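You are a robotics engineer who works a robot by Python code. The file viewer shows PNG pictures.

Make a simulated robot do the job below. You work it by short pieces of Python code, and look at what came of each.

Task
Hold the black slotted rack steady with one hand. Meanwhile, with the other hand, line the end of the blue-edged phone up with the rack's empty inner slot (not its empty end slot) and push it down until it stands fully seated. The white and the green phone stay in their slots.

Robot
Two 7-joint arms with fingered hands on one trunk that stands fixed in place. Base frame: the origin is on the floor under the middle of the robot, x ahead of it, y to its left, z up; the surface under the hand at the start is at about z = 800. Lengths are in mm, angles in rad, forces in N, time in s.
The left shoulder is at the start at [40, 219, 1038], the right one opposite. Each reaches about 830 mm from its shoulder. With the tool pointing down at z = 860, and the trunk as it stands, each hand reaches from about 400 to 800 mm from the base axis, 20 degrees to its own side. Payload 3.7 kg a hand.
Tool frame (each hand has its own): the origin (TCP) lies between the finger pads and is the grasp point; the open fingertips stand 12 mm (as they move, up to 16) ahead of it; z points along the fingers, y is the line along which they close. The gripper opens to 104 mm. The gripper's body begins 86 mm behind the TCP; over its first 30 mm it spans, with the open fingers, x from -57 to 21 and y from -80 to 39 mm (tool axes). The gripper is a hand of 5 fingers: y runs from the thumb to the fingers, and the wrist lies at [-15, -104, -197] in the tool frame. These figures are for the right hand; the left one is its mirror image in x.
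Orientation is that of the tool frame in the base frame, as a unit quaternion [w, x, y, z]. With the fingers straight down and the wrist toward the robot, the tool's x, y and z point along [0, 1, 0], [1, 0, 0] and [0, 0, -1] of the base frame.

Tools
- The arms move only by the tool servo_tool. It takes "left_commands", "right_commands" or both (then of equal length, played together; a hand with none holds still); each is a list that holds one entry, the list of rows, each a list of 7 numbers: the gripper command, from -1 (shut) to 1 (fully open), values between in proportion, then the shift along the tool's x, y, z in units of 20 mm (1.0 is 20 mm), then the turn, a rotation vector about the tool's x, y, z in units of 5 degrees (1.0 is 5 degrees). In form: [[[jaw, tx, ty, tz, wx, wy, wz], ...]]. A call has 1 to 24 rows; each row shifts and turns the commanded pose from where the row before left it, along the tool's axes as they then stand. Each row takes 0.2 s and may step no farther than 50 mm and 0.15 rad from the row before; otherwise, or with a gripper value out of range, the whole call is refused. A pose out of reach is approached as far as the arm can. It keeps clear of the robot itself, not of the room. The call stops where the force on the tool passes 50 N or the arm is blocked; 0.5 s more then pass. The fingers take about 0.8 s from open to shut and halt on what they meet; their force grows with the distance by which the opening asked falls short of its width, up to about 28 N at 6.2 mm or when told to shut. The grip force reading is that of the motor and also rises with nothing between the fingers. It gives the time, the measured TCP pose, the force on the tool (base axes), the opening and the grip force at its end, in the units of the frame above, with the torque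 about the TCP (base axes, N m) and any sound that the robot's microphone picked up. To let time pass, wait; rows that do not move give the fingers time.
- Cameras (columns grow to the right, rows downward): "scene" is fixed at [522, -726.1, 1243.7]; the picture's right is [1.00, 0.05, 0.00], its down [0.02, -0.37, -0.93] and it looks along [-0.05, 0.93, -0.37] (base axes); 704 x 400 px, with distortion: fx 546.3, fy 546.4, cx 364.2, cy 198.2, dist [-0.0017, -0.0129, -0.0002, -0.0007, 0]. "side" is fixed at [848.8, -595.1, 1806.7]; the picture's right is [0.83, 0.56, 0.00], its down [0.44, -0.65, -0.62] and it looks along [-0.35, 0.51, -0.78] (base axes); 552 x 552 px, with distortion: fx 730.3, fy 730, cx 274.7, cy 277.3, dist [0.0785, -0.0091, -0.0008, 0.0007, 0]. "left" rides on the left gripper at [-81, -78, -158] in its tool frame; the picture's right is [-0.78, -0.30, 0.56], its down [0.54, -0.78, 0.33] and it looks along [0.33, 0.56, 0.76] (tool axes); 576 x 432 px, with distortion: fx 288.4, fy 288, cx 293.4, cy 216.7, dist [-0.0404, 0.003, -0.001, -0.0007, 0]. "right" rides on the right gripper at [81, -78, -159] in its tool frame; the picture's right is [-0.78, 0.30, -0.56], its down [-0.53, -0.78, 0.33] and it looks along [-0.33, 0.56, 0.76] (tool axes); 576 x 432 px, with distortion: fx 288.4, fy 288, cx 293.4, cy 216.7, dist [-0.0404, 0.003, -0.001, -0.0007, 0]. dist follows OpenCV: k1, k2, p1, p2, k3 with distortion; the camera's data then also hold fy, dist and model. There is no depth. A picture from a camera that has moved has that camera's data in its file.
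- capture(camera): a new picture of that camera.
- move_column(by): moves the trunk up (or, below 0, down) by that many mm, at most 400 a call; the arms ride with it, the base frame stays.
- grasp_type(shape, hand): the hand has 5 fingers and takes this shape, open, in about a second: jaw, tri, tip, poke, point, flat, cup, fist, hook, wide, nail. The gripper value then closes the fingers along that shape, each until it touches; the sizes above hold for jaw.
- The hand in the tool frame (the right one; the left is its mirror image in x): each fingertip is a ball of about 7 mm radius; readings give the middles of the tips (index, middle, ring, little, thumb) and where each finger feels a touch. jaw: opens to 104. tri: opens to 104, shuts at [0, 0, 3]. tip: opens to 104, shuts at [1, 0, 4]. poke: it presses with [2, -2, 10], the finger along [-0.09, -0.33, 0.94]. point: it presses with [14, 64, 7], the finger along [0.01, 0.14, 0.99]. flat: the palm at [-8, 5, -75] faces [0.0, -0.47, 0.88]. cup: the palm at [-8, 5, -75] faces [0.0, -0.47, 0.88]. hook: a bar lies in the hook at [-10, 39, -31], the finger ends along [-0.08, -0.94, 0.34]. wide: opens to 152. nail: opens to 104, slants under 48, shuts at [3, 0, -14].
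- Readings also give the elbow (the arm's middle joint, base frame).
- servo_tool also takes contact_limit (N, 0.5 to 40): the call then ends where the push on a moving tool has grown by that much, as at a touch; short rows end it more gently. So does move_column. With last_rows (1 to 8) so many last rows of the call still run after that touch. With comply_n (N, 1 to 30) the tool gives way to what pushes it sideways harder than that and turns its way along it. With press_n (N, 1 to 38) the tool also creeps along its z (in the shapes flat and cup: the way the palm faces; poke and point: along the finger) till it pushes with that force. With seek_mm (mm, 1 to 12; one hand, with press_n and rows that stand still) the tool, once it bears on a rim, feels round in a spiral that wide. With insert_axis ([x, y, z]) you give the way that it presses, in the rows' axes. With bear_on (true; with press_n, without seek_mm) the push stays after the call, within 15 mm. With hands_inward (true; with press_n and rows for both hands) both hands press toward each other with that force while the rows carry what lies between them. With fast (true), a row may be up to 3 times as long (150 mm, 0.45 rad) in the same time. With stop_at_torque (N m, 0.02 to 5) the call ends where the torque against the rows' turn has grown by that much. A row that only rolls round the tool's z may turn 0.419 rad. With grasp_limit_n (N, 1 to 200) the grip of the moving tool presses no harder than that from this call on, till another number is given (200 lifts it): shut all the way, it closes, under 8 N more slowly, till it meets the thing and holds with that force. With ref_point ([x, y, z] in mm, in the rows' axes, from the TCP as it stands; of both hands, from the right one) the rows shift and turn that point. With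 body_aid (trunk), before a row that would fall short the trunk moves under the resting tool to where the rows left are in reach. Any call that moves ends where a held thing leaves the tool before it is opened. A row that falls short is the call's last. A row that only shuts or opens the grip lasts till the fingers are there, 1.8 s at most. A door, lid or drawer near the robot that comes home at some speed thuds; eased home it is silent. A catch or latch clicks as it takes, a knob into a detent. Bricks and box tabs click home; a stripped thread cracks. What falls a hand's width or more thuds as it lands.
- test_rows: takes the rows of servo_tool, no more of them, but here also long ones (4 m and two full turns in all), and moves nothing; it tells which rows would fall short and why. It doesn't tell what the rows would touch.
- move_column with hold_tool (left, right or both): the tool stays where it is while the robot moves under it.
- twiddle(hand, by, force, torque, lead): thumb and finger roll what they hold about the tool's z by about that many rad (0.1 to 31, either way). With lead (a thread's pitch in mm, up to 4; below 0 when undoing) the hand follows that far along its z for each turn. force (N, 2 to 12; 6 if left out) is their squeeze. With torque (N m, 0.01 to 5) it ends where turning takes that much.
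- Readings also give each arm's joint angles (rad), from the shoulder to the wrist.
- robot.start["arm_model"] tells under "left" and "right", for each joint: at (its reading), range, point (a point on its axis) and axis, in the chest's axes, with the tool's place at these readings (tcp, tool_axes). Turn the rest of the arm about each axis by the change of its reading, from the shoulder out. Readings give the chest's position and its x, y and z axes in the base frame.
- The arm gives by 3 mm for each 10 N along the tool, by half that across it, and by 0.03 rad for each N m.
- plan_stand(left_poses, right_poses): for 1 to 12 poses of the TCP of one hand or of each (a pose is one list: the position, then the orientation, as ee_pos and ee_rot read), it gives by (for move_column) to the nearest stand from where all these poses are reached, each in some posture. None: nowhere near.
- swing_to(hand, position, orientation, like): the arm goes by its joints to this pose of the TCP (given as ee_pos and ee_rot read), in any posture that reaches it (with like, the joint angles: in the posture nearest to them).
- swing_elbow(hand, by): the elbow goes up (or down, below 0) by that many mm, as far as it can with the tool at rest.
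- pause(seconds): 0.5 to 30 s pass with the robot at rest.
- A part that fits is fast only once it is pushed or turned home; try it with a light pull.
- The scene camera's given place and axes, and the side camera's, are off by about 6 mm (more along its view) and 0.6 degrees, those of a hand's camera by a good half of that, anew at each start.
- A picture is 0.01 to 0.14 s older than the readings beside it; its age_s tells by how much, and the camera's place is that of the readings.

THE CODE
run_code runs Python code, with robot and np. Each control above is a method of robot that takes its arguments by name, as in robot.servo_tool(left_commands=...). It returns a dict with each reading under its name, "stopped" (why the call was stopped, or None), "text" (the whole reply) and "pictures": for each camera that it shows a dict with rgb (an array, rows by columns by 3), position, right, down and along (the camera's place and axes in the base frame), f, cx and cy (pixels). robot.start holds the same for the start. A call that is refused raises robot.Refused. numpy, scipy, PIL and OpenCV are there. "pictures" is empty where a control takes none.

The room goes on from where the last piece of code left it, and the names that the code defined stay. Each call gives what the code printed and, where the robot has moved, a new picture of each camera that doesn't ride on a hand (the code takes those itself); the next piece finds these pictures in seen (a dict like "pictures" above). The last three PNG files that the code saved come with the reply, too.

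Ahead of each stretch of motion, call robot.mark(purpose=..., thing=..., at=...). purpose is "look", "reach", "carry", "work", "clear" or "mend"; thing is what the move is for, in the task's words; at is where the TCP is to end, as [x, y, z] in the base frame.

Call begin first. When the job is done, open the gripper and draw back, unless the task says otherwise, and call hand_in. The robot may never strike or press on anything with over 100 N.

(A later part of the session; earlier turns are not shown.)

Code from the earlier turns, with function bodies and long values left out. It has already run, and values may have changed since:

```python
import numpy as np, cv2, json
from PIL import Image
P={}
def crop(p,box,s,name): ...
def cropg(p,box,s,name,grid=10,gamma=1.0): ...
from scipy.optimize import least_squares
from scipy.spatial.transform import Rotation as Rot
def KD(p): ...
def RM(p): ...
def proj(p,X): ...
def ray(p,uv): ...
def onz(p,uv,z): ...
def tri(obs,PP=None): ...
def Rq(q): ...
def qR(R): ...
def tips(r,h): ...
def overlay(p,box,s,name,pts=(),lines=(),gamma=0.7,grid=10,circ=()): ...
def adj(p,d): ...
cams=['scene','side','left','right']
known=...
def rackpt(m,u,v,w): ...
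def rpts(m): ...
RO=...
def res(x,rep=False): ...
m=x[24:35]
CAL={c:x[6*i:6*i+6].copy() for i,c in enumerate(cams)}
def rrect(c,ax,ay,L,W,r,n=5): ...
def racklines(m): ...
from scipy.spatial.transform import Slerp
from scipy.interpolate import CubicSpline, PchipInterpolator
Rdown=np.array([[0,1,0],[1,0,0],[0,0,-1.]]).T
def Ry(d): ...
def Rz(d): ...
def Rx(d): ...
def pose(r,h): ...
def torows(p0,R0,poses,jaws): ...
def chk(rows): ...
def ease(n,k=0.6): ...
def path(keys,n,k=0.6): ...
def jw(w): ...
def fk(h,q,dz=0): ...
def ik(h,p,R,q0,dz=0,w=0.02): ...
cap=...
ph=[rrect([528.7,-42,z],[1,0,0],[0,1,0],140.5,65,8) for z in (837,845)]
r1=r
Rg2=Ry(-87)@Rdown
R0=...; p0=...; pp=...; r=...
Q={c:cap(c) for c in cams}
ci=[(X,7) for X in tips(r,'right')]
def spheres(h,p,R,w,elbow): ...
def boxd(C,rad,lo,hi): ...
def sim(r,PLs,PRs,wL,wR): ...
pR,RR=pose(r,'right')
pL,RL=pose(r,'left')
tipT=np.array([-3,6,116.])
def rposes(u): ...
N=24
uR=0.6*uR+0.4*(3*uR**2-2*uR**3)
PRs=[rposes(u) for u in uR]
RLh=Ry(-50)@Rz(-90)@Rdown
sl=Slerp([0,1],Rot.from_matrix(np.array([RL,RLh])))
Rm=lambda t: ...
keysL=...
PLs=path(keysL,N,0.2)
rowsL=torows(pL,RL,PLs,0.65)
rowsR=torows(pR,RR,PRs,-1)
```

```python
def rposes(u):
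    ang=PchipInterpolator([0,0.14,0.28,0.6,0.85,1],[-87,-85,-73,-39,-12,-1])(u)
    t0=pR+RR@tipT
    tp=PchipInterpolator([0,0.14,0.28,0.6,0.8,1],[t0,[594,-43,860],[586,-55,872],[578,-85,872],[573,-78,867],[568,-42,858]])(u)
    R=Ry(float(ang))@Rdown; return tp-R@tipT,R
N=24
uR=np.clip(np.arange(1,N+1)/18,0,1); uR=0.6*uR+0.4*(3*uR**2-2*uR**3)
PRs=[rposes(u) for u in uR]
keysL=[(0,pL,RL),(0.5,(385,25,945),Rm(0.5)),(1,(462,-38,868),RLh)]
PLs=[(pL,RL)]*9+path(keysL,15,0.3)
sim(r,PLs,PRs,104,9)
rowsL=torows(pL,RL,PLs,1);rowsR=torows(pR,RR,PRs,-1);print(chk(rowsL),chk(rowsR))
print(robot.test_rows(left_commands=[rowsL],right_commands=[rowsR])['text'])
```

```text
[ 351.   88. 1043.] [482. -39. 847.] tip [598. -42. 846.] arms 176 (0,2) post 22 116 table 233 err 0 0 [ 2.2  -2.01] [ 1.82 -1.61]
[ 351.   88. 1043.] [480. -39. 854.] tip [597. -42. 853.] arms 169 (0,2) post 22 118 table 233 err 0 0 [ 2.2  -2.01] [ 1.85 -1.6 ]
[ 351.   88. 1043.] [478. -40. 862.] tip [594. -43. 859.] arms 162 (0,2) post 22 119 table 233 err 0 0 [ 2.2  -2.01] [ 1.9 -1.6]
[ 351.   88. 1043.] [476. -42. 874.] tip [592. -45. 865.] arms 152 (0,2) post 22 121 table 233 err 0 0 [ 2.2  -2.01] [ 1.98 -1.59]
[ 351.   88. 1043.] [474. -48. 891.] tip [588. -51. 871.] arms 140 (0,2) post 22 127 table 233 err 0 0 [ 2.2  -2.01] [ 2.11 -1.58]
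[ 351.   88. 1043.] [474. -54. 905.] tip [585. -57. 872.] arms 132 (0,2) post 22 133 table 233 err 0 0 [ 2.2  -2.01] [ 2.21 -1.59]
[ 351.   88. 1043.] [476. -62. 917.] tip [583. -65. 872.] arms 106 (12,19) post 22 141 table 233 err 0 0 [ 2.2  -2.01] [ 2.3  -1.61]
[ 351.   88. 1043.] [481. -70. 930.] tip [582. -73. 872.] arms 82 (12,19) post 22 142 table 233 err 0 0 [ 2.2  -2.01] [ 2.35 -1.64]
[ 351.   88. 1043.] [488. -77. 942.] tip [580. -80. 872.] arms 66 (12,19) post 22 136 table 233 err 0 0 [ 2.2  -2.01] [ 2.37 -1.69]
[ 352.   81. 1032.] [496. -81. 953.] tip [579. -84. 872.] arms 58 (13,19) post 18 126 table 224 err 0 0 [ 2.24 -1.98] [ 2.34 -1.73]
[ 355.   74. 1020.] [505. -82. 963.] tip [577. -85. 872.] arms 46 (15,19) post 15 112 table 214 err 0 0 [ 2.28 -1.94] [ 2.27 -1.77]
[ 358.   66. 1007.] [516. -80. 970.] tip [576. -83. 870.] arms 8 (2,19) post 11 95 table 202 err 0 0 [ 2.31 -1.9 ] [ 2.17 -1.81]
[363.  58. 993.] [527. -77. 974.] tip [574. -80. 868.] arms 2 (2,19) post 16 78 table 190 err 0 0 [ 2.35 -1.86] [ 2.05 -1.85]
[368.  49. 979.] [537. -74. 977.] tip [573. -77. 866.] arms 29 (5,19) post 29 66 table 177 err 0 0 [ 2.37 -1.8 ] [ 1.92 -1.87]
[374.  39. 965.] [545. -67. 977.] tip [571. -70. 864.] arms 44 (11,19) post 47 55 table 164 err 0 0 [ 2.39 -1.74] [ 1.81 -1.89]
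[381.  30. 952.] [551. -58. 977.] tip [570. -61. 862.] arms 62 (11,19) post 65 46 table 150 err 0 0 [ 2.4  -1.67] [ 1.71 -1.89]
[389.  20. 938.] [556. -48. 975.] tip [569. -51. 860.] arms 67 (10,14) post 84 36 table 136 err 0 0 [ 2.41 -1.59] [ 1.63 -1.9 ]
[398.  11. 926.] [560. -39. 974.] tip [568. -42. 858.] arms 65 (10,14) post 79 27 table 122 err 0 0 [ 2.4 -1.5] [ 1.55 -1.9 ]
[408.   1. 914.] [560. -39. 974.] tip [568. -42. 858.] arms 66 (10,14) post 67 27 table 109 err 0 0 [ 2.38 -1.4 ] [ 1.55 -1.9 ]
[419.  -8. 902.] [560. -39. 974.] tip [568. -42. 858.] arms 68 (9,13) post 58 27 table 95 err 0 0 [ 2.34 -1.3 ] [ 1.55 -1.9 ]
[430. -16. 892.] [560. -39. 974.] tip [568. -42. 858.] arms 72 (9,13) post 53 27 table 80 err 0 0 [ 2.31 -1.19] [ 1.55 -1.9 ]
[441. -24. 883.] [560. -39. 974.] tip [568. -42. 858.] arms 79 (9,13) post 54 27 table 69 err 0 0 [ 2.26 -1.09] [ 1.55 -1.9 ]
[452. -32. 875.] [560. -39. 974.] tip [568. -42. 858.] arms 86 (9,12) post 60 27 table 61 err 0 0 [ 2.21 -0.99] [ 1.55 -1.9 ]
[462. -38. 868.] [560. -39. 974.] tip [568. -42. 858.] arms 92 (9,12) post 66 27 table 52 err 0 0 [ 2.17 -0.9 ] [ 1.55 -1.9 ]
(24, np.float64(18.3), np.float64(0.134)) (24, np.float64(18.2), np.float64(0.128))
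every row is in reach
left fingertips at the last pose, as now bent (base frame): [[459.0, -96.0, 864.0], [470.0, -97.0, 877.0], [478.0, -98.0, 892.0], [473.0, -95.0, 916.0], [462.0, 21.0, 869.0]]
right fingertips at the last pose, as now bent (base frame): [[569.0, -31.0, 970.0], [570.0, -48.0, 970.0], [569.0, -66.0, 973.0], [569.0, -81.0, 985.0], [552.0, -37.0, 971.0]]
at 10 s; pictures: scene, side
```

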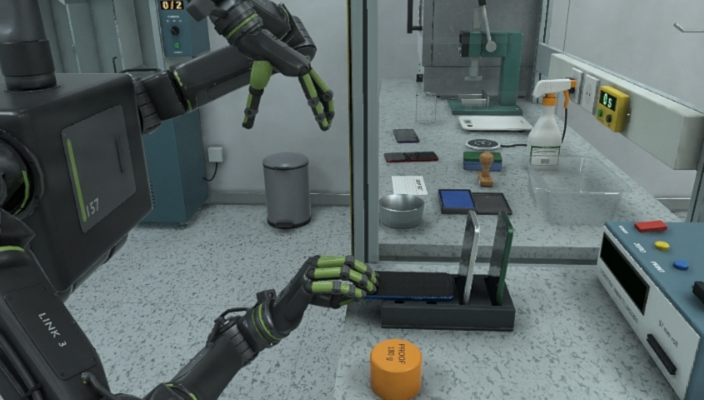

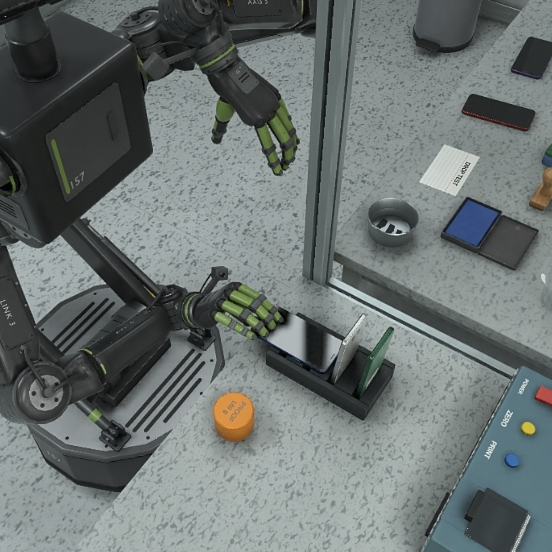

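```python
N=18
uR=ease(N,0.4)
def rposes(u):
    ang=PchipInterpolator([0,0.14,0.28,0.6,0.85,1],[-87,-85,-73,-39,-12,-1])(u)
    t0=pR+RR@tipT
    tp=PchipInterpolator([0,0.14,0.28,0.6,0.8,1],[t0,[594,-43,860],[586,-53,872],[578,-82,872],[573,-80,867],[568,-42,858]])(u)
    R=Ry(float(ang))@Rdown; return tp-R@tipT,R
PRs=[rposes(u) for u in uR]
keysL=[(0,pL,RL),(0.2,(350,48,1005),Rm(0.15)),(0.55,(385,5,938),Rm(0.55)),(1,(462,-38,868),RLh)]
PL2=path(keysL,16,0.3)
sim(r,[(pL,RL)]*N+PL2,PRs+[PRs[-1]]*16,104,9)
rowsL=torows(pL,RL,PL2,1);rowsR=torows(pR,RR,PRs,-1);print(chk(rowsL),chk(rowsR))
print(robot.test_rows(right_commands=[rowsR])['text'])
```

```text
[ 351.   88. 1043.] [482. -39. 847.] tip [598. -42. 846.] arms 176 (0,2) post 22 116 table 233 err 0 0 [ 2.2  -2.01] [ 1.82 -1.61]
[ 351.   88. 1043.] [480. -39. 854.] tip [597. -42. 853.] arms 169 (0,2) post 22 118 table 233 err 0 0 [ 2.2  -2.01] [ 1.85 -1.6 ]
[ 351.   88. 1043.] [478. -40. 862.] tip [594. -43. 859.] arms 162 (0,2) post 22 119 table 233 err 0 0 [ 2.2  -2.01] [ 1.9 -1.6]
[ 351.   88. 1043.] [476. -42. 874.] tip [592. -45. 865.] arms 152 (0,2) post 22 121 table 233 err 0 0 [ 2.2  -2.01] [ 1.98 -1.59]
[ 351.   88. 1043.] [474. -47. 891.] tip [588. -50. 871.] arms 138 (0,2) post 22 126 table 233 err 0 0 [ 2.2  -2.01] [ 2.11 -1.58]
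[ 351.   88. 1043.] [474. -52. 905.] tip [585. -55. 872.] arms 130 (0,2) post 22 131 table 233 err 0 0 [ 2.2  -2.01] [ 2.21 -1.59]
[ 351.   88. 1043.] [476. -59. 917.] tip [583. -62. 872.] arms 105 (12,19) post 22 138 table 233 err 0 0 [ 2.2  -2.01] [ 2.29 -1.61]
[ 351.   88. 1043.] [481. -67. 930.] tip [582. -70. 872.] arms 80 (12,19) post 22 140 table 233 err 0 0 [ 2.2  -2.01] [ 2.35 -1.65]
[ 351.   88. 1043.] [488. -74. 942.] tip [580. -77. 872.] arms 64 (12,19) post 22 134 table 233 err 0 0 [ 2.2  -2.01] [ 2.37 -1.69]
[ 351.   88. 1043.] [496. -78. 953.] tip [579. -81. 872.] arms 60 (12,19) post 22 124 table 233 err 0 0 [ 2.2  -2.01] [ 2.34 -1.74]
[ 351.   88. 1043.] [505. -79. 963.] tip [577. -82. 872.] arms 64 (13,19) post 22 110 table 233 err 0 0 [ 2.2  -2.01] [ 2.27 -1.78]
[ 351.   88. 1043.] [516. -79. 970.] tip [576. -82. 870.] arms 55 (1,19) post 22 94 table 233 err 0 0 [ 2.2  -2.01] [ 2.17 -1.82]
[ 351.   88. 1043.] [527. -78. 974.] tip [574. -81. 868.] arms 46 (2,19) post 22 79 table 233 err 0 0 [ 2.2  -2.01] [ 2.05 -1.85]
[ 351.   88. 1043.] [537. -76. 977.] tip [573. -79. 866.] arms 48 (2,19) post 22 68 table 233 err 0 0 [ 2.2  -2.01] [ 1.93 -1.87]
[ 351.   88. 1043.] [545. -70. 977.] tip [571. -73. 864.] arms 53 (2,19) post 22 58 table 233 err 0 0 [ 2.2  -2.01] [ 1.82 -1.89]
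[ 351.   88. 1043.] [551. -60. 977.] tip [570. -63. 862.] arms 56 (1,19) post 22 48 table 233 err 0 0 [ 2.2  -2.01] [ 1.72 -1.9 ]
[ 351.   88. 1043.] [556. -49. 975.] tip [569. -52. 860.] arms 58 (1,19) post 22 37 table 233 err 0 0 [ 2.2  -2.01] [ 1.63 -1.9 ]
[ 351.   88. 1043.] [560. -39. 974.] tip [568. -42. 858.] arms 61 (1,19) post 22 27 table 233 err 0 0 [ 2.2  -2.01] [ 1.55 -1.9 ]
[ 350.   77. 1034.] [560. -39. 974.] tip [568. -42. 858.] arms 63 (1,19) post 21 27 table 226 err 0 0 [ 2.23 -1.99] [ 1.55 -1.9 ]
[ 350.   66. 1024.] [560. -39. 974.] tip [568. -42. 858.] arms 67 (1,19) post 20 27 table 217 err 0 0 [ 2.25 -1.97] [ 1.55 -1.9 ]
[ 350.   55. 1013.] [560. -39. 974.] tip [568. -42. 858.] arms 73 (7,19) post 21 27 table 208 err 0 0 [ 2.28 -1.95] [ 1.55 -1.9 ]
[ 350.   45. 1001.] [560. -39. 974.] tip [568. -42. 858.] arms 75 (11,19) post 29 27 table 198 err 0 0 [ 2.31 -1.92] [ 1.55 -1.9 ]
[353.  35. 988.] [560. -39. 974.] tip [568. -42. 858.] arms 75 (2,21) post 41 27 table 187 err 0 0 [ 2.34 -1.87] [ 1.55 -1.9 ]
[360.  27. 974.] [560. -39. 974.] tip [568. -42. 858.] arms 75 (2,22) post 55 27 table 174 err 0 0 [ 2.36 -1.81] [ 1.55 -1.9 ]
[369.  18. 960.] [560. -39. 974.] tip [568. -42. 858.] arms 74 (2,22) post 71 27 table 160 err 0 0 [ 2.38 -1.73] [ 1.55 -1.9 ]
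[378.  10. 947.] [560. -39. 974.] tip [568. -42. 858.] arms 71 (10,14) post 88 27 table 146 err 0 0 [ 2.39 -1.65] [ 1.55 -1.9 ]
[388.   3. 934.] [560. -39. 974.] tip [568. -42. 858.] arms 66 (10,14) post 95 27 table 132 err 0 0 [ 2.39 -1.56] [ 1.55 -1.9 ]
[398.  -5. 922.] [560. -39. 974.] tip [568. -42. 858.] arms 67 (10,14) post 84 27 table 119 err 0 0 [ 2.38 -1.47] [ 1.55 -1.9 ]
[408. -12. 911.] [560. -39. 974.] tip [568. -42. 858.] arms 70 (9,13) post 73 27 table 106 err 0 0 [ 2.35 -1.37] [ 1.55 -1.9 ]
[419. -18. 900.] [560. -39. 974.] tip [568. -42. 858.] arms 72 (9,13) post 65 27 table 93 err 0 0 [ 2.33 -1.27] [ 1.55 -1.9 ]
[430. -24. 891.] [560. -39. 974.] tip [568. -42. 858.] arms 77 (9,13) post 60 27 table 79 err 0 0 [ 2.29 -1.17] [ 1.55 -1.9 ]
[442. -30. 882.] [560. -39. 974.] tip [568. -42. 858.] arms 82 (11,23) post 59 27 table 69 err 0 0 [ 2.25 -1.07] [ 1.55 -1.9 ]
[452. -34. 874.] [560. -39. 974.] tip [568. -42. 858.] arms 87 (11,23) post 62 27 table 61 err 0 0 [ 2.21 -0.97] [ 1.55 -1.9 ]
[462. -38. 868.] [560. -39. 974.] tip [568. -42. 858.] arms 92 (11,24) post 66 27 table 52 err 0 0 [ 2.17 -0.89] [ 1.55 -1.9 ]
(16, np.float64(18.4), np.float64(0.144)) (18, np.float64(17.9), np.float64(0.128))
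every row is in reach
right fingertips at the last pose, as now bent (base frame): [[569.0, -31.0, 970.0], [570.0, -48.0, 970.0], [569.0, -66.0, 973.0], [569.0, -81.0, 985.0], [552.0, -37.0, 971.0]]
at 10 s; pictures: scene, side
```

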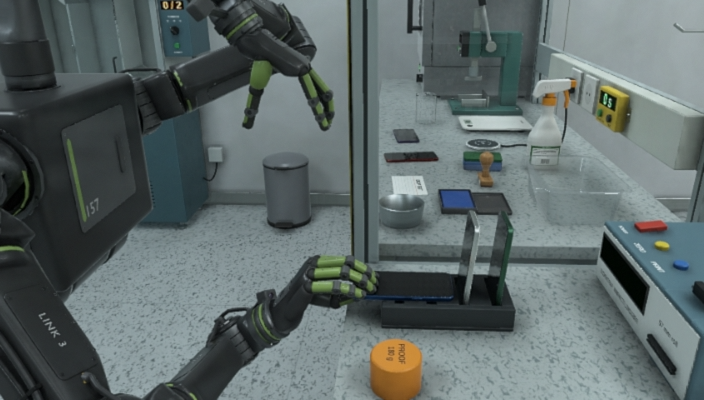

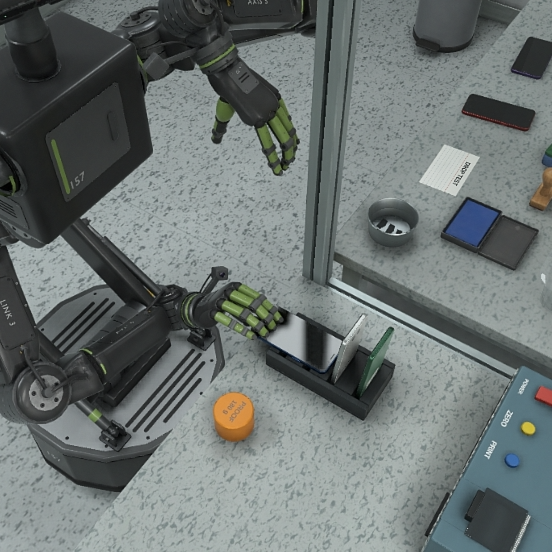

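```python
def rposes(u):
    ang=PchipInterpolator([0,0.14,0.28,0.6,0.85,1],[-87,-85,-73,-39,-12,-1])(u)
    t0=pR+RR@tipT
    tp=PchipInterpolator([0,0.14,0.28,0.6,0.8,1],[t0,[594,-43,860],[586,-53,872],[578,-80,872],[572,-77,868],[566,-52,862]])(u)
    R=Ry(float(ang))@Rdown; return tp-R@tipT,R
PRs=[rposes(u) for u in ease(20,0.4)]
rowsR=torows(pR,RR,PRs,-1)
t=robot.test_rows(right_commands=[rowsR])['text'];print(t[:60])
if 'every row' in t:
    robot.mark(purpose='carry',thing='blue-edged phone',at=[float(v) for v in PRs[-1][0].round()])
    r=robot.servo_tool(right_commands=[rowsR]); print(r['text'])
    Q={c:cap(c) for c in cams}
    ci=[(X,7) for X in tips(r,'right')]
    overlay(Q['scene'],(350,150,540,340),6,'c1.png',circ=ci,gamma=0.55)
    overlay(Q['side'],(240,260,410,425),7,'c2.png',circ=ci,gamma=0.55)
    Image.fromarray(np.hstack([Q['left']['rgb'],Q['right']['rgb']])).save('h.png')
```

```text
every row is in reach
right fingertips at the last pose, as 
time_s: 14.0
left_ee_pos: [350.7, 87.7, 1042.4]
left_ee_rot: [-0.002, 0.707, 0.708, -0.001]
left_ft_force: [0.6, 0.1, 0.5]
left_ft_torque: [-0.03, 0.01, 0.0]
left_grip_width: 103.5
left_finger_force: 0.2
left_shape: jaw
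left_fingertips: [[-5.4, 57.6, 2.9], [11.3, 59.7, 4.5], [27.8, 60.1, 0.0], [42.7, 57.2, -17.8], [0.0, -58.9, 1.2]]
left_joint angles: [1.878, 0.543, -1.052, 2.21, 1.529, -2.011, 1.581]
left_elbow: [300.6, 369.4, 1134.6]
right_ee_pos: [558.0, -48.8, 976.2]
right_ee_rot: [0.007, 0.706, 0.708, 0.009]
right_ft_force: [0.0, -1.1, -2.5]
right_ft_torque: [0.02, 0.01, -0.01]
right_grip_width: 6.7
right_finger_force: 27.9
right_shape: jaw
right_fingertips: [[6.1, 8.8, 3.3], [-9.3, 10.2, 2.2], [-26.7, 9.6, 1.3], [-43.5, 7.7, -12.4], [-3.4, -8.4, 0.1]]
right_touch: [[6.2, 5.5, 2.9], [-9.7, 5.4, 2.3], [-27.3, 5.1, 2.0], [-39.7, 6.2, -11.7], [-2.8, -3.0, 1.9]]
right_joint angles: [1.41, 0.251, -0.895, 1.597, 0.737, -1.873, 0.927]
right_elbow: [350.9, -281.6, 1002.0]
right joints allow a turn about the tool's z of: [1.745, -2.094]
trunk travel left (down, up): [-275.0, 196.0]
chest position: [1.8, 0.7, 1039.3]
chest axes: [[1.0, 0.0, -0.0022], [0.0, 1.0, -0.0004], [0.0022, 0.0004, 1.0]]
at 14 s; pictures: scene, side, c1.png, c2.png, h.png
```

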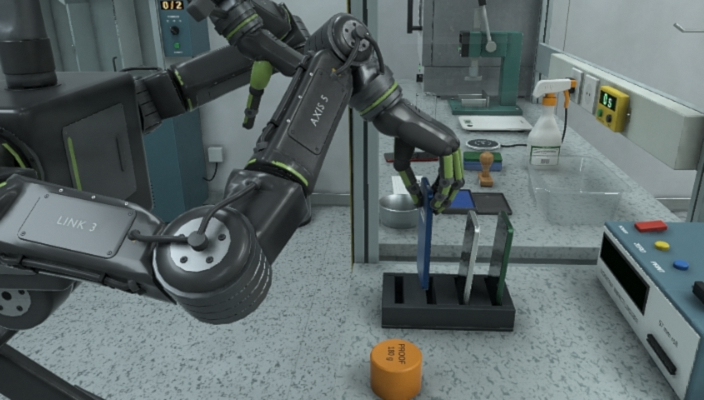

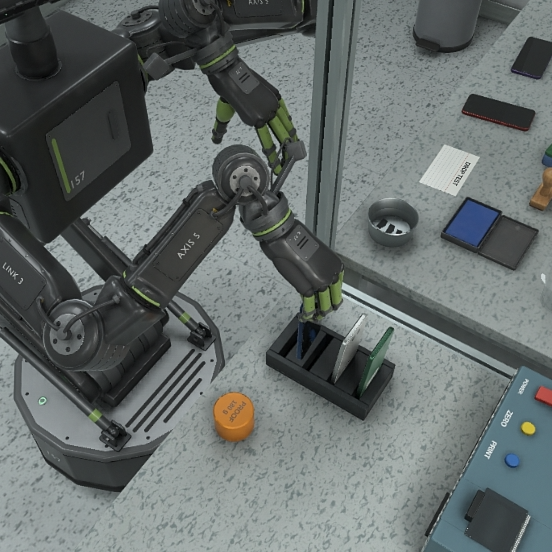

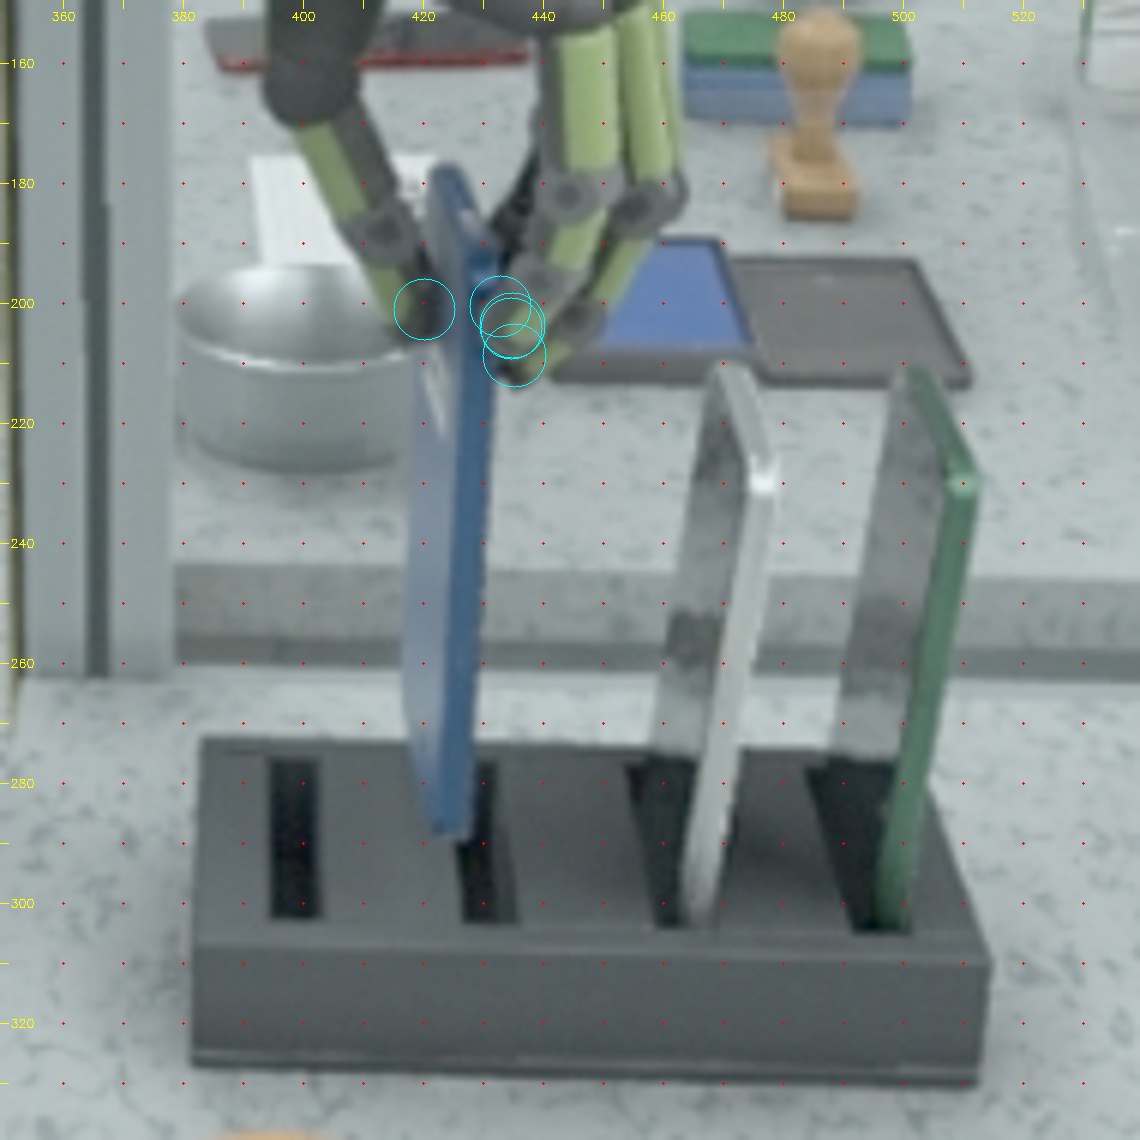

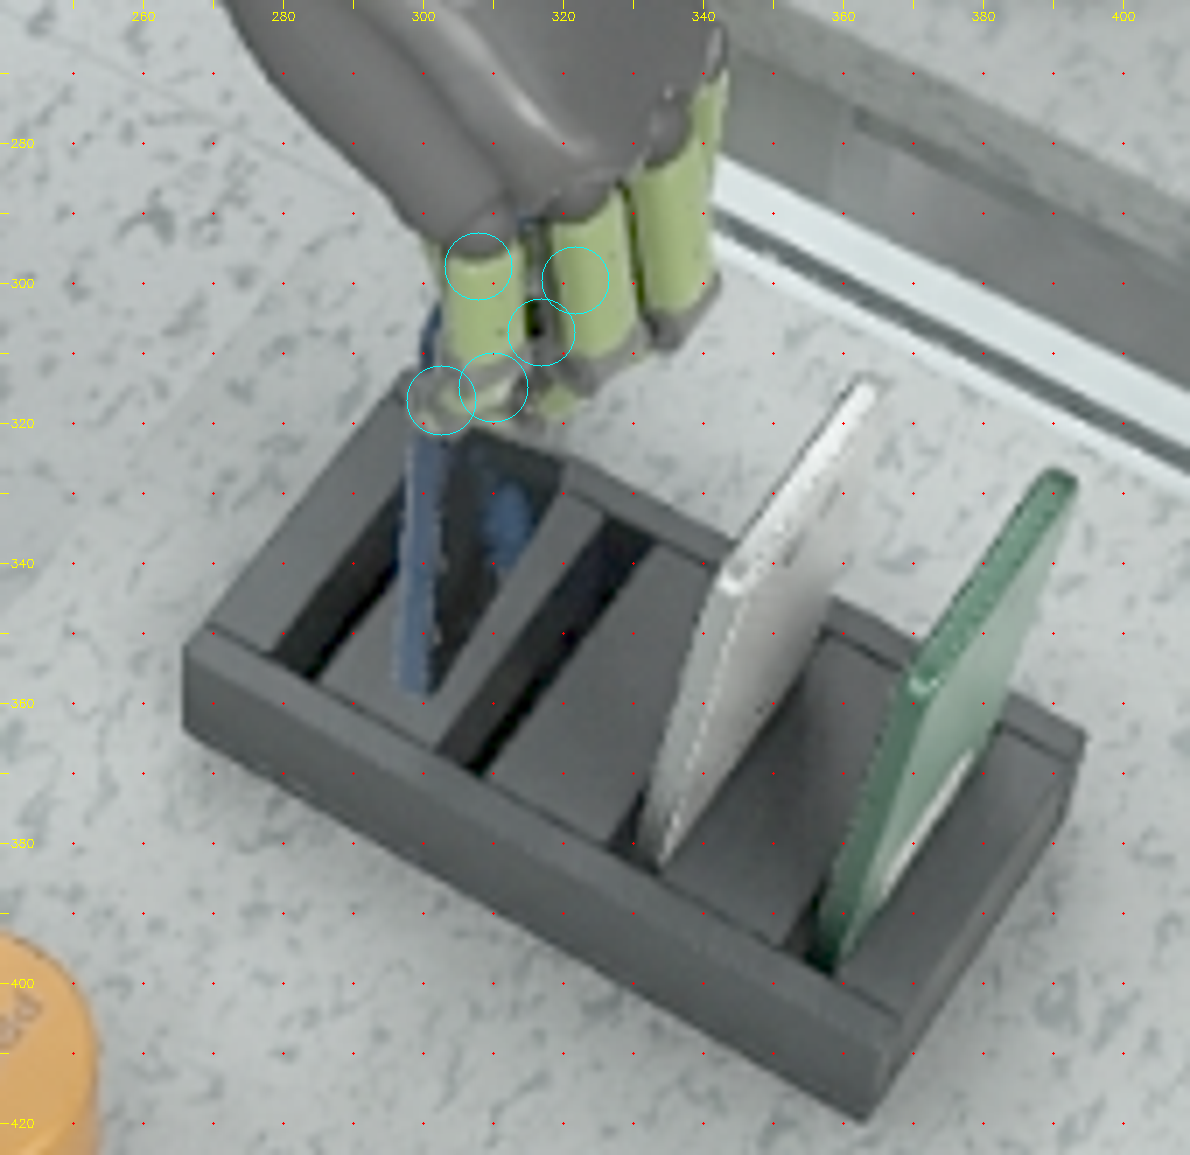

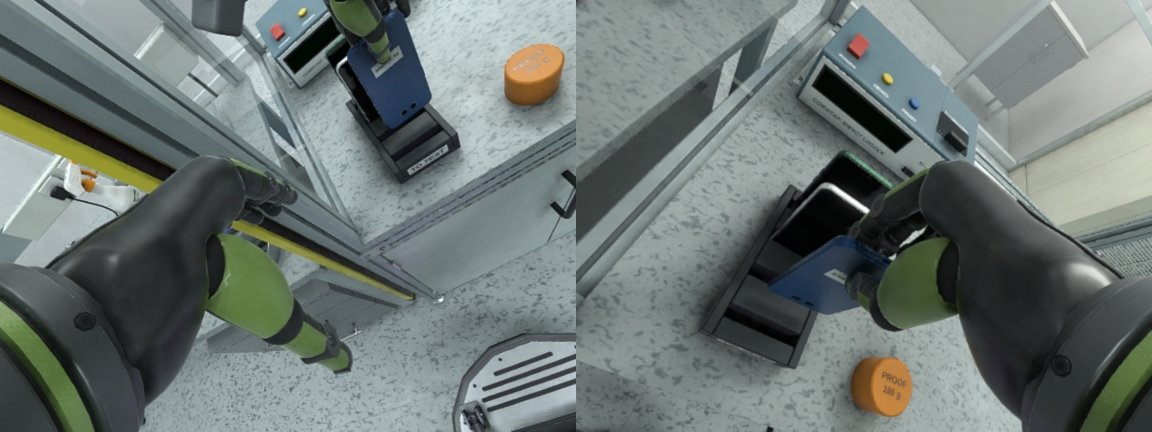

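```python
r3=r;Q3=Q
def avg(c,n=8):
    ps=[robot.capture(camera=c)['pictures'][c] for i in range(n)]
    p=adj(ps[-1],CAL[c]); p['rgb']=np.mean([q['rgb'].astype(float) for q in ps],axis=0); return p
Q3={c:avg(c) for c in cams}
cropg(Q3['right'],(115,170,335,375),6,'c1.png',gamma=0.45)
cropg(Q3['left'],(335,0,470,190),7,'c2.png',gamma=0.45)
cropg(Q3['scene'],(375,260,475,320),13,'c3.png',gamma=0.45)
```

```text
at 14 s; pictures: c1.png, c2.png, c3.png
```

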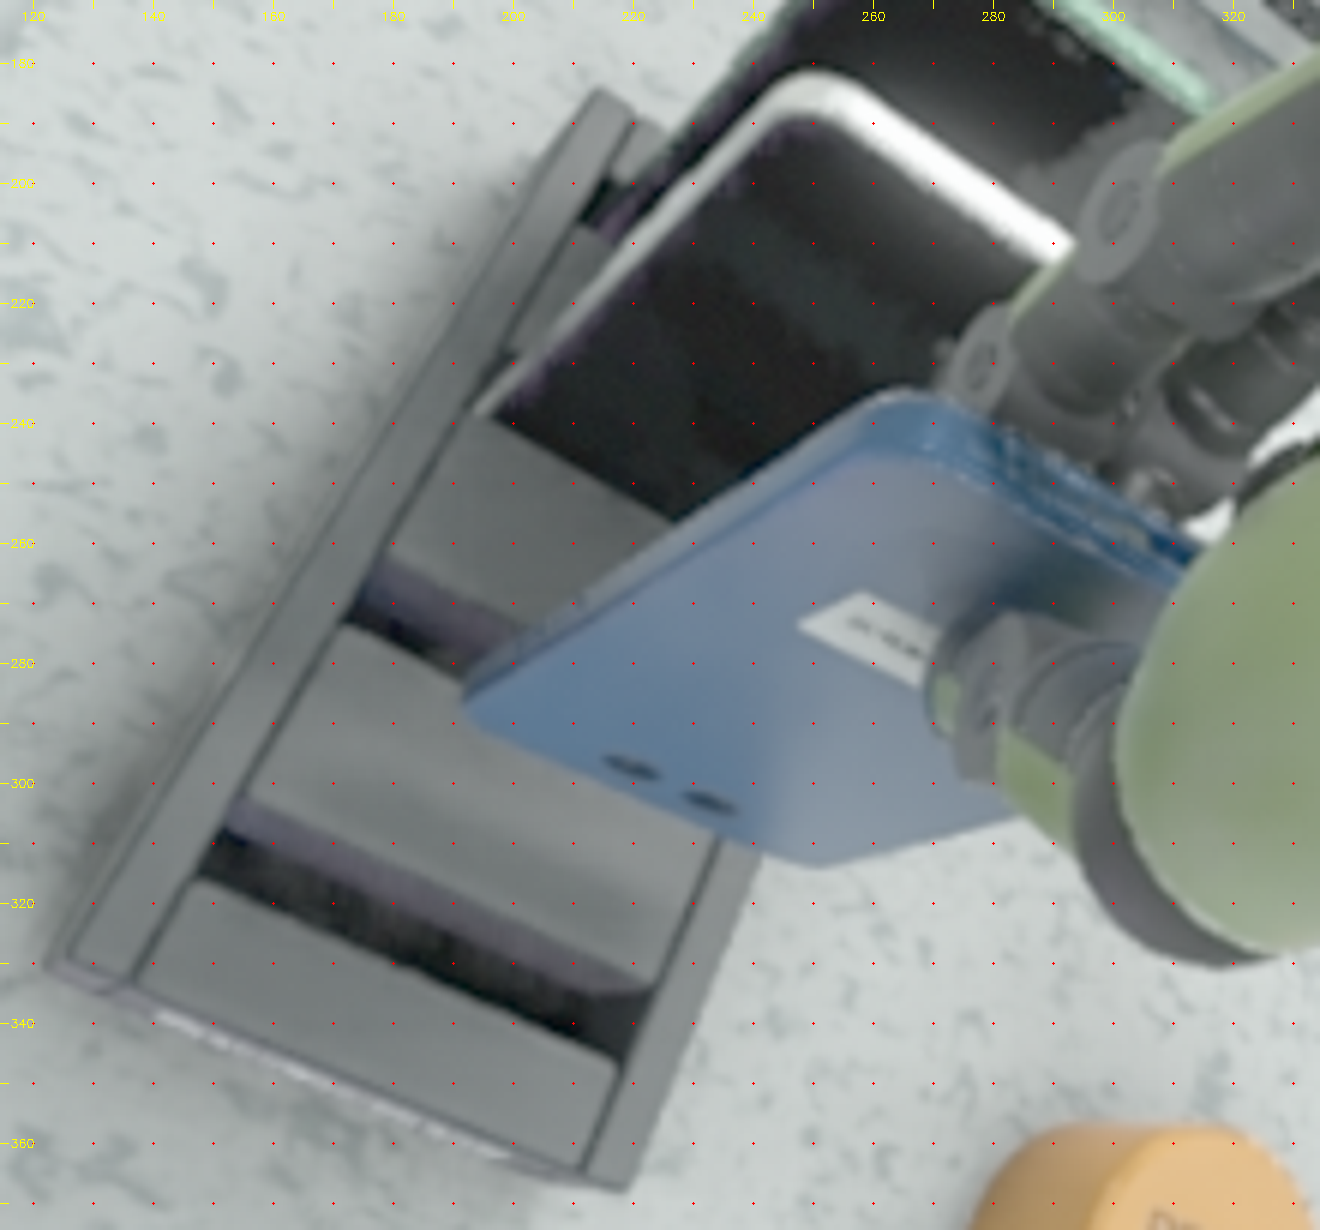

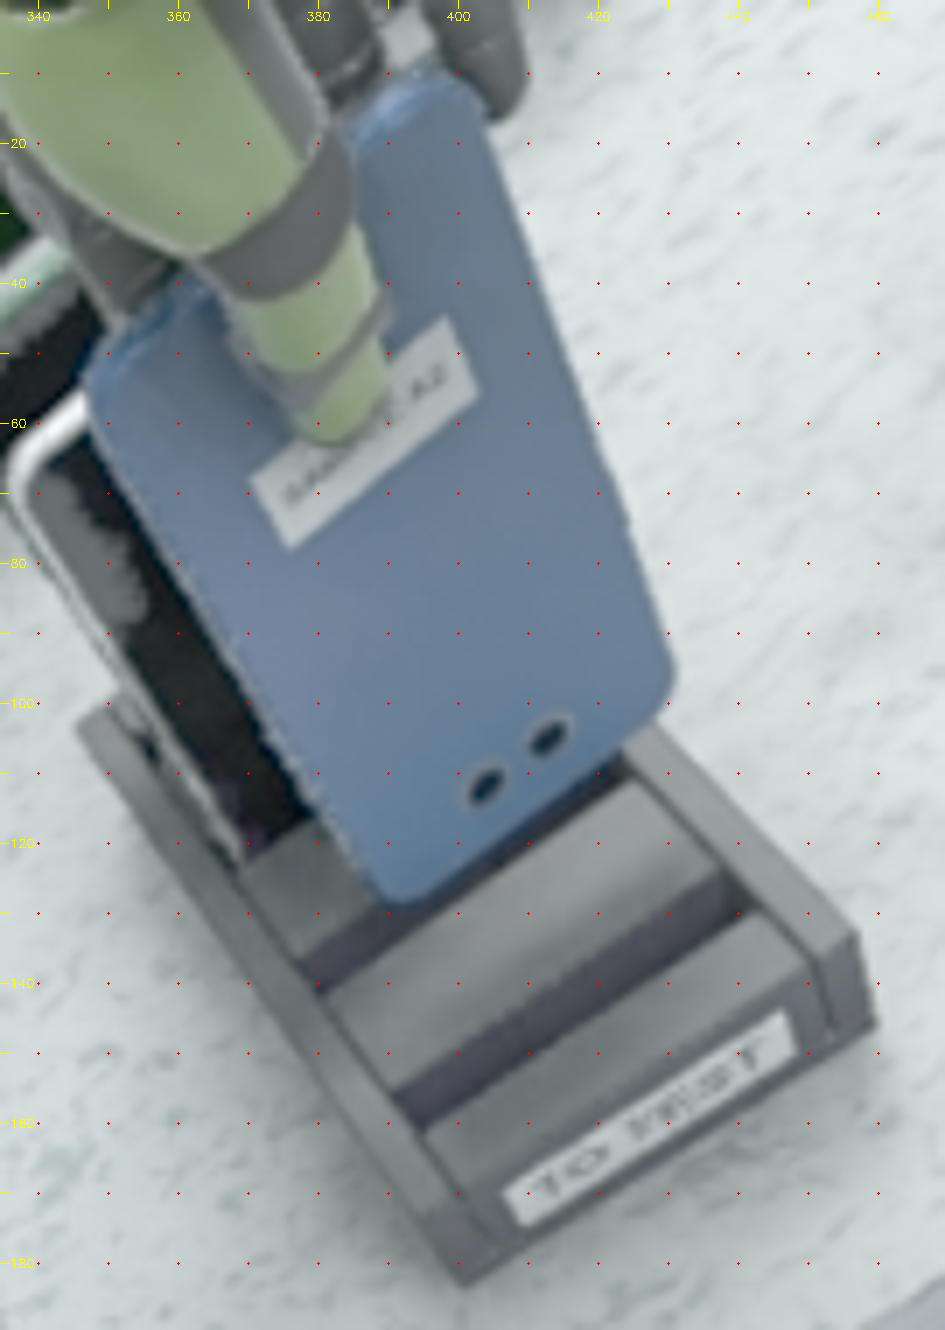

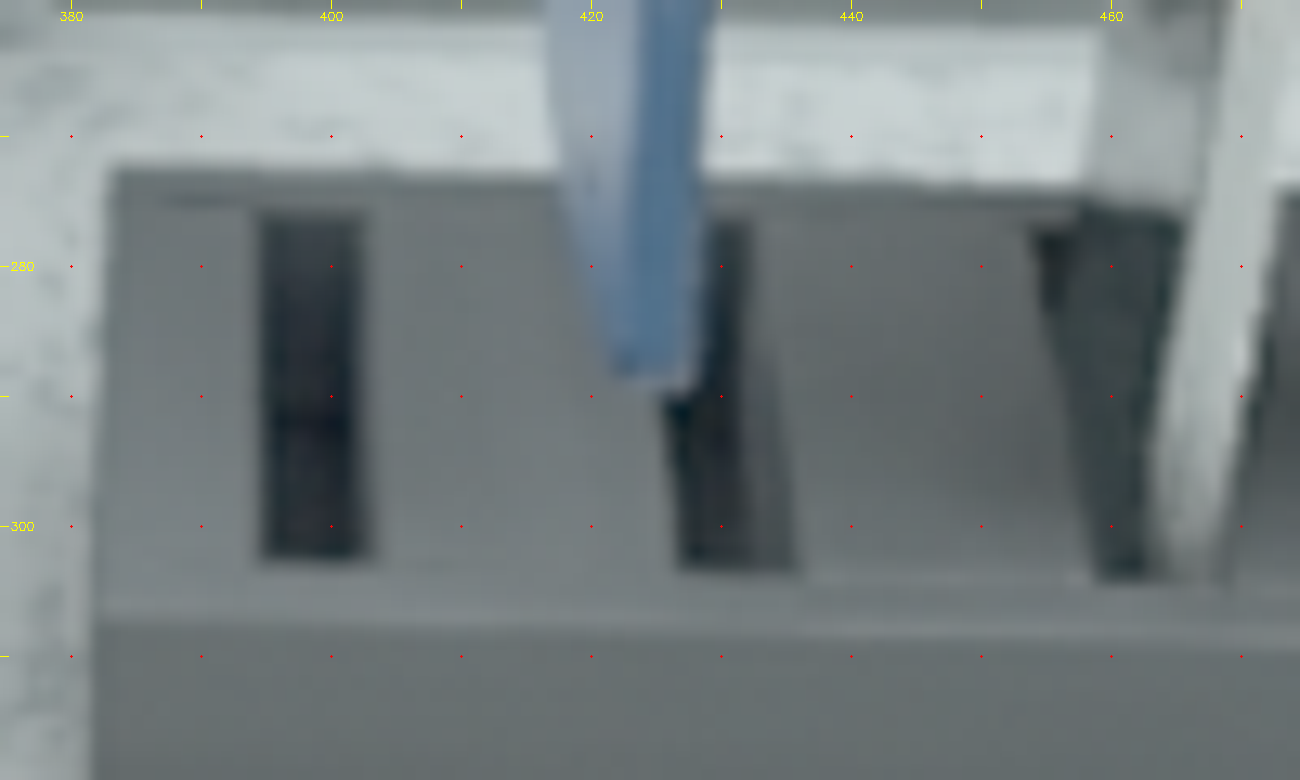

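```python
from scipy.ndimage import map_coordinates, gaussian_filter
from scipy.spatial import ConvexHull
def rpts(m):
    L,W,H,wall,s0,pit,sw=m[4:11]
    d={'NRb':(0,-W/2,0),'NRt':(0,-W/2,H),'FRb':(L,-W/2,0),'FRt':(L,-W/2,H),'NLt':(0,W/2,H),'FLt':(L,W/2,H),'NLb':(0,W/2,0),'FLb':(L,W/2,0),
    'NRi':(0,-W/2+wall,H),'FRi':(L,-W/2+wall,H),'FLi':(L,W/2-wall,H),'NLi':(0,W/2-wall,H)}
    for i in range(4):
        for sn,sg in (('',-1),('L',1)):
            d[f's{i}n'+sn]=(s0+i*pit-sw/2,sg*(W/2-wall),H); d[f's{i}f'+sn]=(s0+i*pit+sw/2,sg*(W/2-wall),H)
    return {k:rackpt(m,*v) for k,v in d.items()}
O3={'right':{'NLt':(125.5,329.5),'NLi':(136.5,332.8),'NRi':(211.3,364),'NRt':(219.3,367.7),'FLt':(214.3,184.3),'FLi':(220,189.3),'s0nL':(147.3,315.8),'s0fL':(154.5,302),'s0n':(218,347),'s0f':(224,333.5),'s1nL':(171.5,273.3),'s1fL':(178.8,261.8),'s3nL':(211,207)},
'left':{'NLb':(401,183.5),'NRt':(457,133),'NRb':(459.5,146),'FLt':(345.3,104),'s0nL':(394.7,161.3),'s0fL':(390,155.3),'s0n':(442,129.5),'s0f':(437.5,123.5),'s1nL':(380.5,141.7),'s1fL':(376.5,136.7),'s1n':(424.5,111)},
'scene':{'NLt':(383,272.3),'s0nL':(394.2,276),'s0fL':(402.7,276),'s0n':(394.6,302.6),'s0f':(403.5,302.7),'s1fL':(432.2,276.6),'s1n':(426.7,303.4),'s1f':(436,303.6),'s2nL':(453.3,277),'s2n':(458.7,304.3),'NRb':(381.3,327.3),'FRb':(512.5,330.8),'FRt':(514.7,309.7),'s3n':(491.5,305.2)},
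'side':{'s1nL':(326,332.7),'s1fL':(333,337),'s1n':(301.7,366.3),'s1f':(308.3,370),'s0n':(278.3,352.7),'s0f':(284.7,356.8),'NRb':(265.6,363.7),'NRt':(265.6,352.3),'FRb':(363,420),'FLt':(394.7,364.3),'s2n':(326,380.5),'s3n':(351,394.7)}}
# phone frame = tool-like: x width, y thickness, z length (down); origin at the centre of the lower end
def slab(Lp,Wp,Tp,rc=8,re=2):
    pts=[]
    for yy,ins in ((-Tp/2,re),(-Tp/2+0.3*re,0.3*re),(-Tp/2+re,0),(Tp/2-re,0),(Tp/2-0.3*re,0.3*re),(Tp/2,re)):
        pts+=rrect([0,yy,-Lp/2],[1,0,0],[0,0,1],Wp-2*ins,Lp-2*ins,rc-ins,6)[:-1]
    return np.array(pts)
def phoneW(g,p,R):
    Rp=R@Rot.from_rotvec(g[3:6]).as_matrix(); return p+R@g[:3],Rp
def sil(cam,g,p,R):
    o,Rp=phoneW(g,p,R); U=proj(cam,o+slab(*g[6:9])@Rp.T); return U,ConvexHull(U)
def sdist(cam,g,p,R,uv):
    U,H=sil(cam,g,p,R); return (uv@H.equations[:,:2].T+H.equations[:,2]).max(axis=1)
def edgepts(cam,g,p,R,ok,rng=2.5,step=3):
    U,H=sil(cam,g,p,R); V=U[H.vertices]; V=np.vstack([V,V[0]]); s=np.r_[0,np.cumsum(np.linalg.norm(np.diff(V,axis=0),axis=1))]
    img=np.asarray(cam['rgb'],float); out=[]
    for t in np.arange(0,s[-1],step):
        i=min(np.searchsorted(s,t,'right')-1,len(V)-2); d=(V[i+1]-V[i])/(s[i+1]-s[i]); c=V[i]+d*(t-s[i]); n=np.array([d[1],-d[0]])
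        if not ok(c): continue
        k=np.arange(-rng-1,rng+1.01,0.25); prof=0
        for e in (-1,0,1):
            L=c+e*d+k[:,None]*n; prof=prof+np.array([map_coordinates(img[...,ch],[L[:,1],L[:,0]],order=1) for ch in range(3)]).T/3
        gr=np.linalg.norm(prof[6:]-prof[:-6],axis=1); kk=k[3:-3]; j=gr.argmax()
        if gr[j]>14 and 0<j<len(gr)-1:
            w=np.clip(gr-0.7*gr[j],0,None)*(abs(kk-kk[j])<1.3); out.append(c+n*(w@kk/w.sum()))
    return np.array(out)
OK3={'right':lambda c:(c[0]<270) or (c[0]<283 and c[1]>300),'left':lambda c:c[1]>50 or (c[0]>404 and c[1]>18),'scene':lambda c:c[1]>216 or c[1]<184,'side':lambda c:c[1]>326}
FP={'l1':dict(left=(376,78),right=(247.3,273.5)),'l2':dict(left=(370.3,68.2),right=(258.3,268)),'c1':dict(left=(404,111.8),right=(219.7,297.3)),'c2':dict(left=(412.8,105),right=(232.5,303.3))}
raw3={c:robot.capture(camera=c)['pictures'][c] for c in cams}
for c in cams: raw3[c]['rgb']=Q3[c]['rgb']
p3,R3=pose(r3,'right')
T1=tips(r1,'right'); T3=tips(r3,'right')
known3=[('scene',T1[4],(331.5,294),1),('scene',T1[3],(319.8,276.7),1),('scene',T1[2],(330,274),1),('side',T1[4],(244,315.8),1),('side',T1[0],(249,296.7),1),('side',T1[3],(222.8,311.2),1),('scene',T3[2],(435.5,209),1.2)]
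def unpack(x):
    cal={c:x[6*i:6*i+6] for i,c in enumerate(cams)}
    return cal,x[24:35],x[35:44],x[44:68].reshape(4,6),x[68:76].reshape(4,2)
def res(x,E,rep=False):
    cal,m,g,ex,fp=unpack(x); r=[]
    for i,c in enumerate(cams):
        k=1 if i<2 else .55; r+=list(cal[c][:3]/(np.array([4,4,7])*k))+list(cal[c][3:]/(0.007*k))
    r+=list((ex[:,:3]/0.8).ravel())+list((ex[:,3:]/0.002).ravel())
    A={c:adj(P[c],cal[c]+{'left':ex[0],'right':ex[1]}.get(c,0)) for c in cams}
    B={c:adj(raw3[c],cal[c]+{'left':ex[2],'right':ex[3]}.get(c,0)) for c in cams}
    rp=rpts(m)
    for c,X,uv,s in known+known3: r+=list((proj(A[c],X)[0]-uv)/s)
    for k,o in RO.items():
        for c,uv in o.items(): r+=list((proj(A[c],rp[k])[0]-uv)/0.8)
    for c,o in O3.items():
        e=proj(B[c],[rp[k] for k in o])-np.array(list(o.values())); r+=list(e.ravel()/0.6)
        if rep: print(c,'rack rms',np.sqrt((e**2).mean()).round(2))
    o_,Rp=phoneW(g,p3,R3)
    for j,(k,o) in enumerate(FP.items()):
        X=o_+Rp@[fp[j,0],-g[8]/2,fp[j,1]]
        for c,uv in o.items():
            e=proj(B[c],X)[0]-uv; r+=list(e/0.6)
            if rep: print(k,c,e)
    for c in E:
        e=sdist(B[c],g,p3,R3,E[c]); r+=list(e/1.0)
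        if rep: print(c,'sil',len(e),e.mean().round(2),e.std().round(2))
    r+=[(g[8]-8)/0.5,(g[6]-140.5)/2,(g[7]-65.5)/2,(m[2]-801)/2]
    return (np.array(r) if not rep else B)
x=np.concatenate([np.concatenate([CAL[c] for c in cams]),m,[-3,0.5,116,0,0,0.05,140.5,65.5,8],np.zeros(24),[17,-100,17,-112,12,-12,-3,-12]])
E={'right':np.array([(200,292.5),(220,301.5),(240,311),(265,310.5),(280,306.8),(200,277),(228,256),(250,241),(265,234.2)]),
'left':np.array([(352,74),(364,93),(378,113),(405,121),(420,108.5),(408,27),(418,56),(427,83),(395,10)]),
'scene':np.array([(431.5,230),(428.7,270),(417.3,225),(416.5,265),(425,289.3),(423.5,176.5)]),
'side':np.array([(297.3,335),(295.8,353),(306,351),(316,335)])}
for it in range(3):
    sol=least_squares(res,x,args=(E,),loss='soft_l1',x_scale='jac',max_nfev=30); x=sol.x
    cal,m,g,ex,fp=unpack(x); 
    B={c:adj(raw3[c],cal[c]+{'left':ex[2],'right':ex[3]}.get(c,0)) for c in cams}
    if it<2: E={c:edgepts(B[c],g,p3,R3,OK3[c],rng=2) for c in cams}
B=res(x,E,True); print(cal,m,g,ex,sep='\n')
o_,Rp=phoneW(g,p3,R3); print('phone end',o_,Rp,'slot',rackpt(m,m[8]+m[9],0,m[6]))
print(np.sqrt(np.diag(np.linalg.inv(sol.jac.T@sol.jac)))[24:44])
def phl(g,p,R):
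    o,Rp=phoneW(g,p,R); return [[o+Rp@v for v in rrect([0,yy,-g[6]/2],[1,0,0],[0,0,1],g[7],g[6],8)] for yy in (-g[8]/2,g[8]/2)]
ls=phl(g,p3,R3)+racklines(m)[1:]
a=overlay(B['right'],(115,200,315,375),4,'t.png',lines=ls,grid=0,gamma=.5); b=overlay(B['left'],(335,5,470,180),4,'t.png',lines=ls,grid=0,gamma=.5)
c=overlay(B['scene'],(370,170,505,310),5,'t.png',lines=ls,grid=0,gamma=.5); d=overlay(B['side'],(255,285,388,425),5,'t.png',lines=ls,grid=0,gamma=.5)
Image.fromarray(np.vstack([np.hstack([a,b]),np.hstack([c,d])])).save('t.png')
```

```text
right rack rms 0.49
left rack rms 0.34
scene rack rms 0.18
side rack rms 0.26
l1 left [-0.232  0.07 ]
l1 right [0.063 0.221]
l2 left [ 0.018 -0.155]
l2 right [-0.107  0.04 ]
c1 left [-0.53   0.468]
c1 right [0.389 0.336]
c2 left [-0.285  0.582]
c2 right [0.463 0.097]
scene sil 48 -0.01 0.43
side sil 22 -0.02 0.64
left sil 77 0.01 0.44
right sil 55 0.03 0.37
{'scene': array([-8.003,  0.691,  4.005, -0.004,  0.004, -0.005]), 'side': array([-0.415,  0.42 , -1.981,  0.001, -0.008,  0.002]), 'left': array([-3.347,  2.558,  0.199,  0.005,  0.004,  0.003]), 'right': array([ 4.281,  2.197, -1.123,  0.   , -0.005, -0.001])}
[500.815 -40.629 801.895   0.001 177.901  93.694  33.768   9.652  23.287
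  43.931  12.901]
[ -6.962  -5.458 118.421   0.043  -0.018  -0.063 142.891  68.83    8.368]
[[-0.203  0.109 -0.032  0.001  0.     0.   ]
 [-0.094  0.098 -0.085  0.     0.     0.   ]
 [-0.047  0.113  0.041  0.     0.001  0.001]
 [ 0.392  0.11   0.038 -0.    -0.002 -0.   ]]
phone end [555.243 -55.439 857.667] [[-0.065  0.998 -0.02 ]
 [ 0.998  0.065 -0.017]
 [-0.016 -0.021 -1.   ]] slot [568.033 -40.53  835.662]
[0.615 0.939 1.056 0.003 0.617 0.516 0.511 0.27  0.302 0.202 0.322 0.993
 0.606 1.143 0.004 0.005 0.006 1.09  0.46  0.361]
at 14 s; pictures: t.png
```

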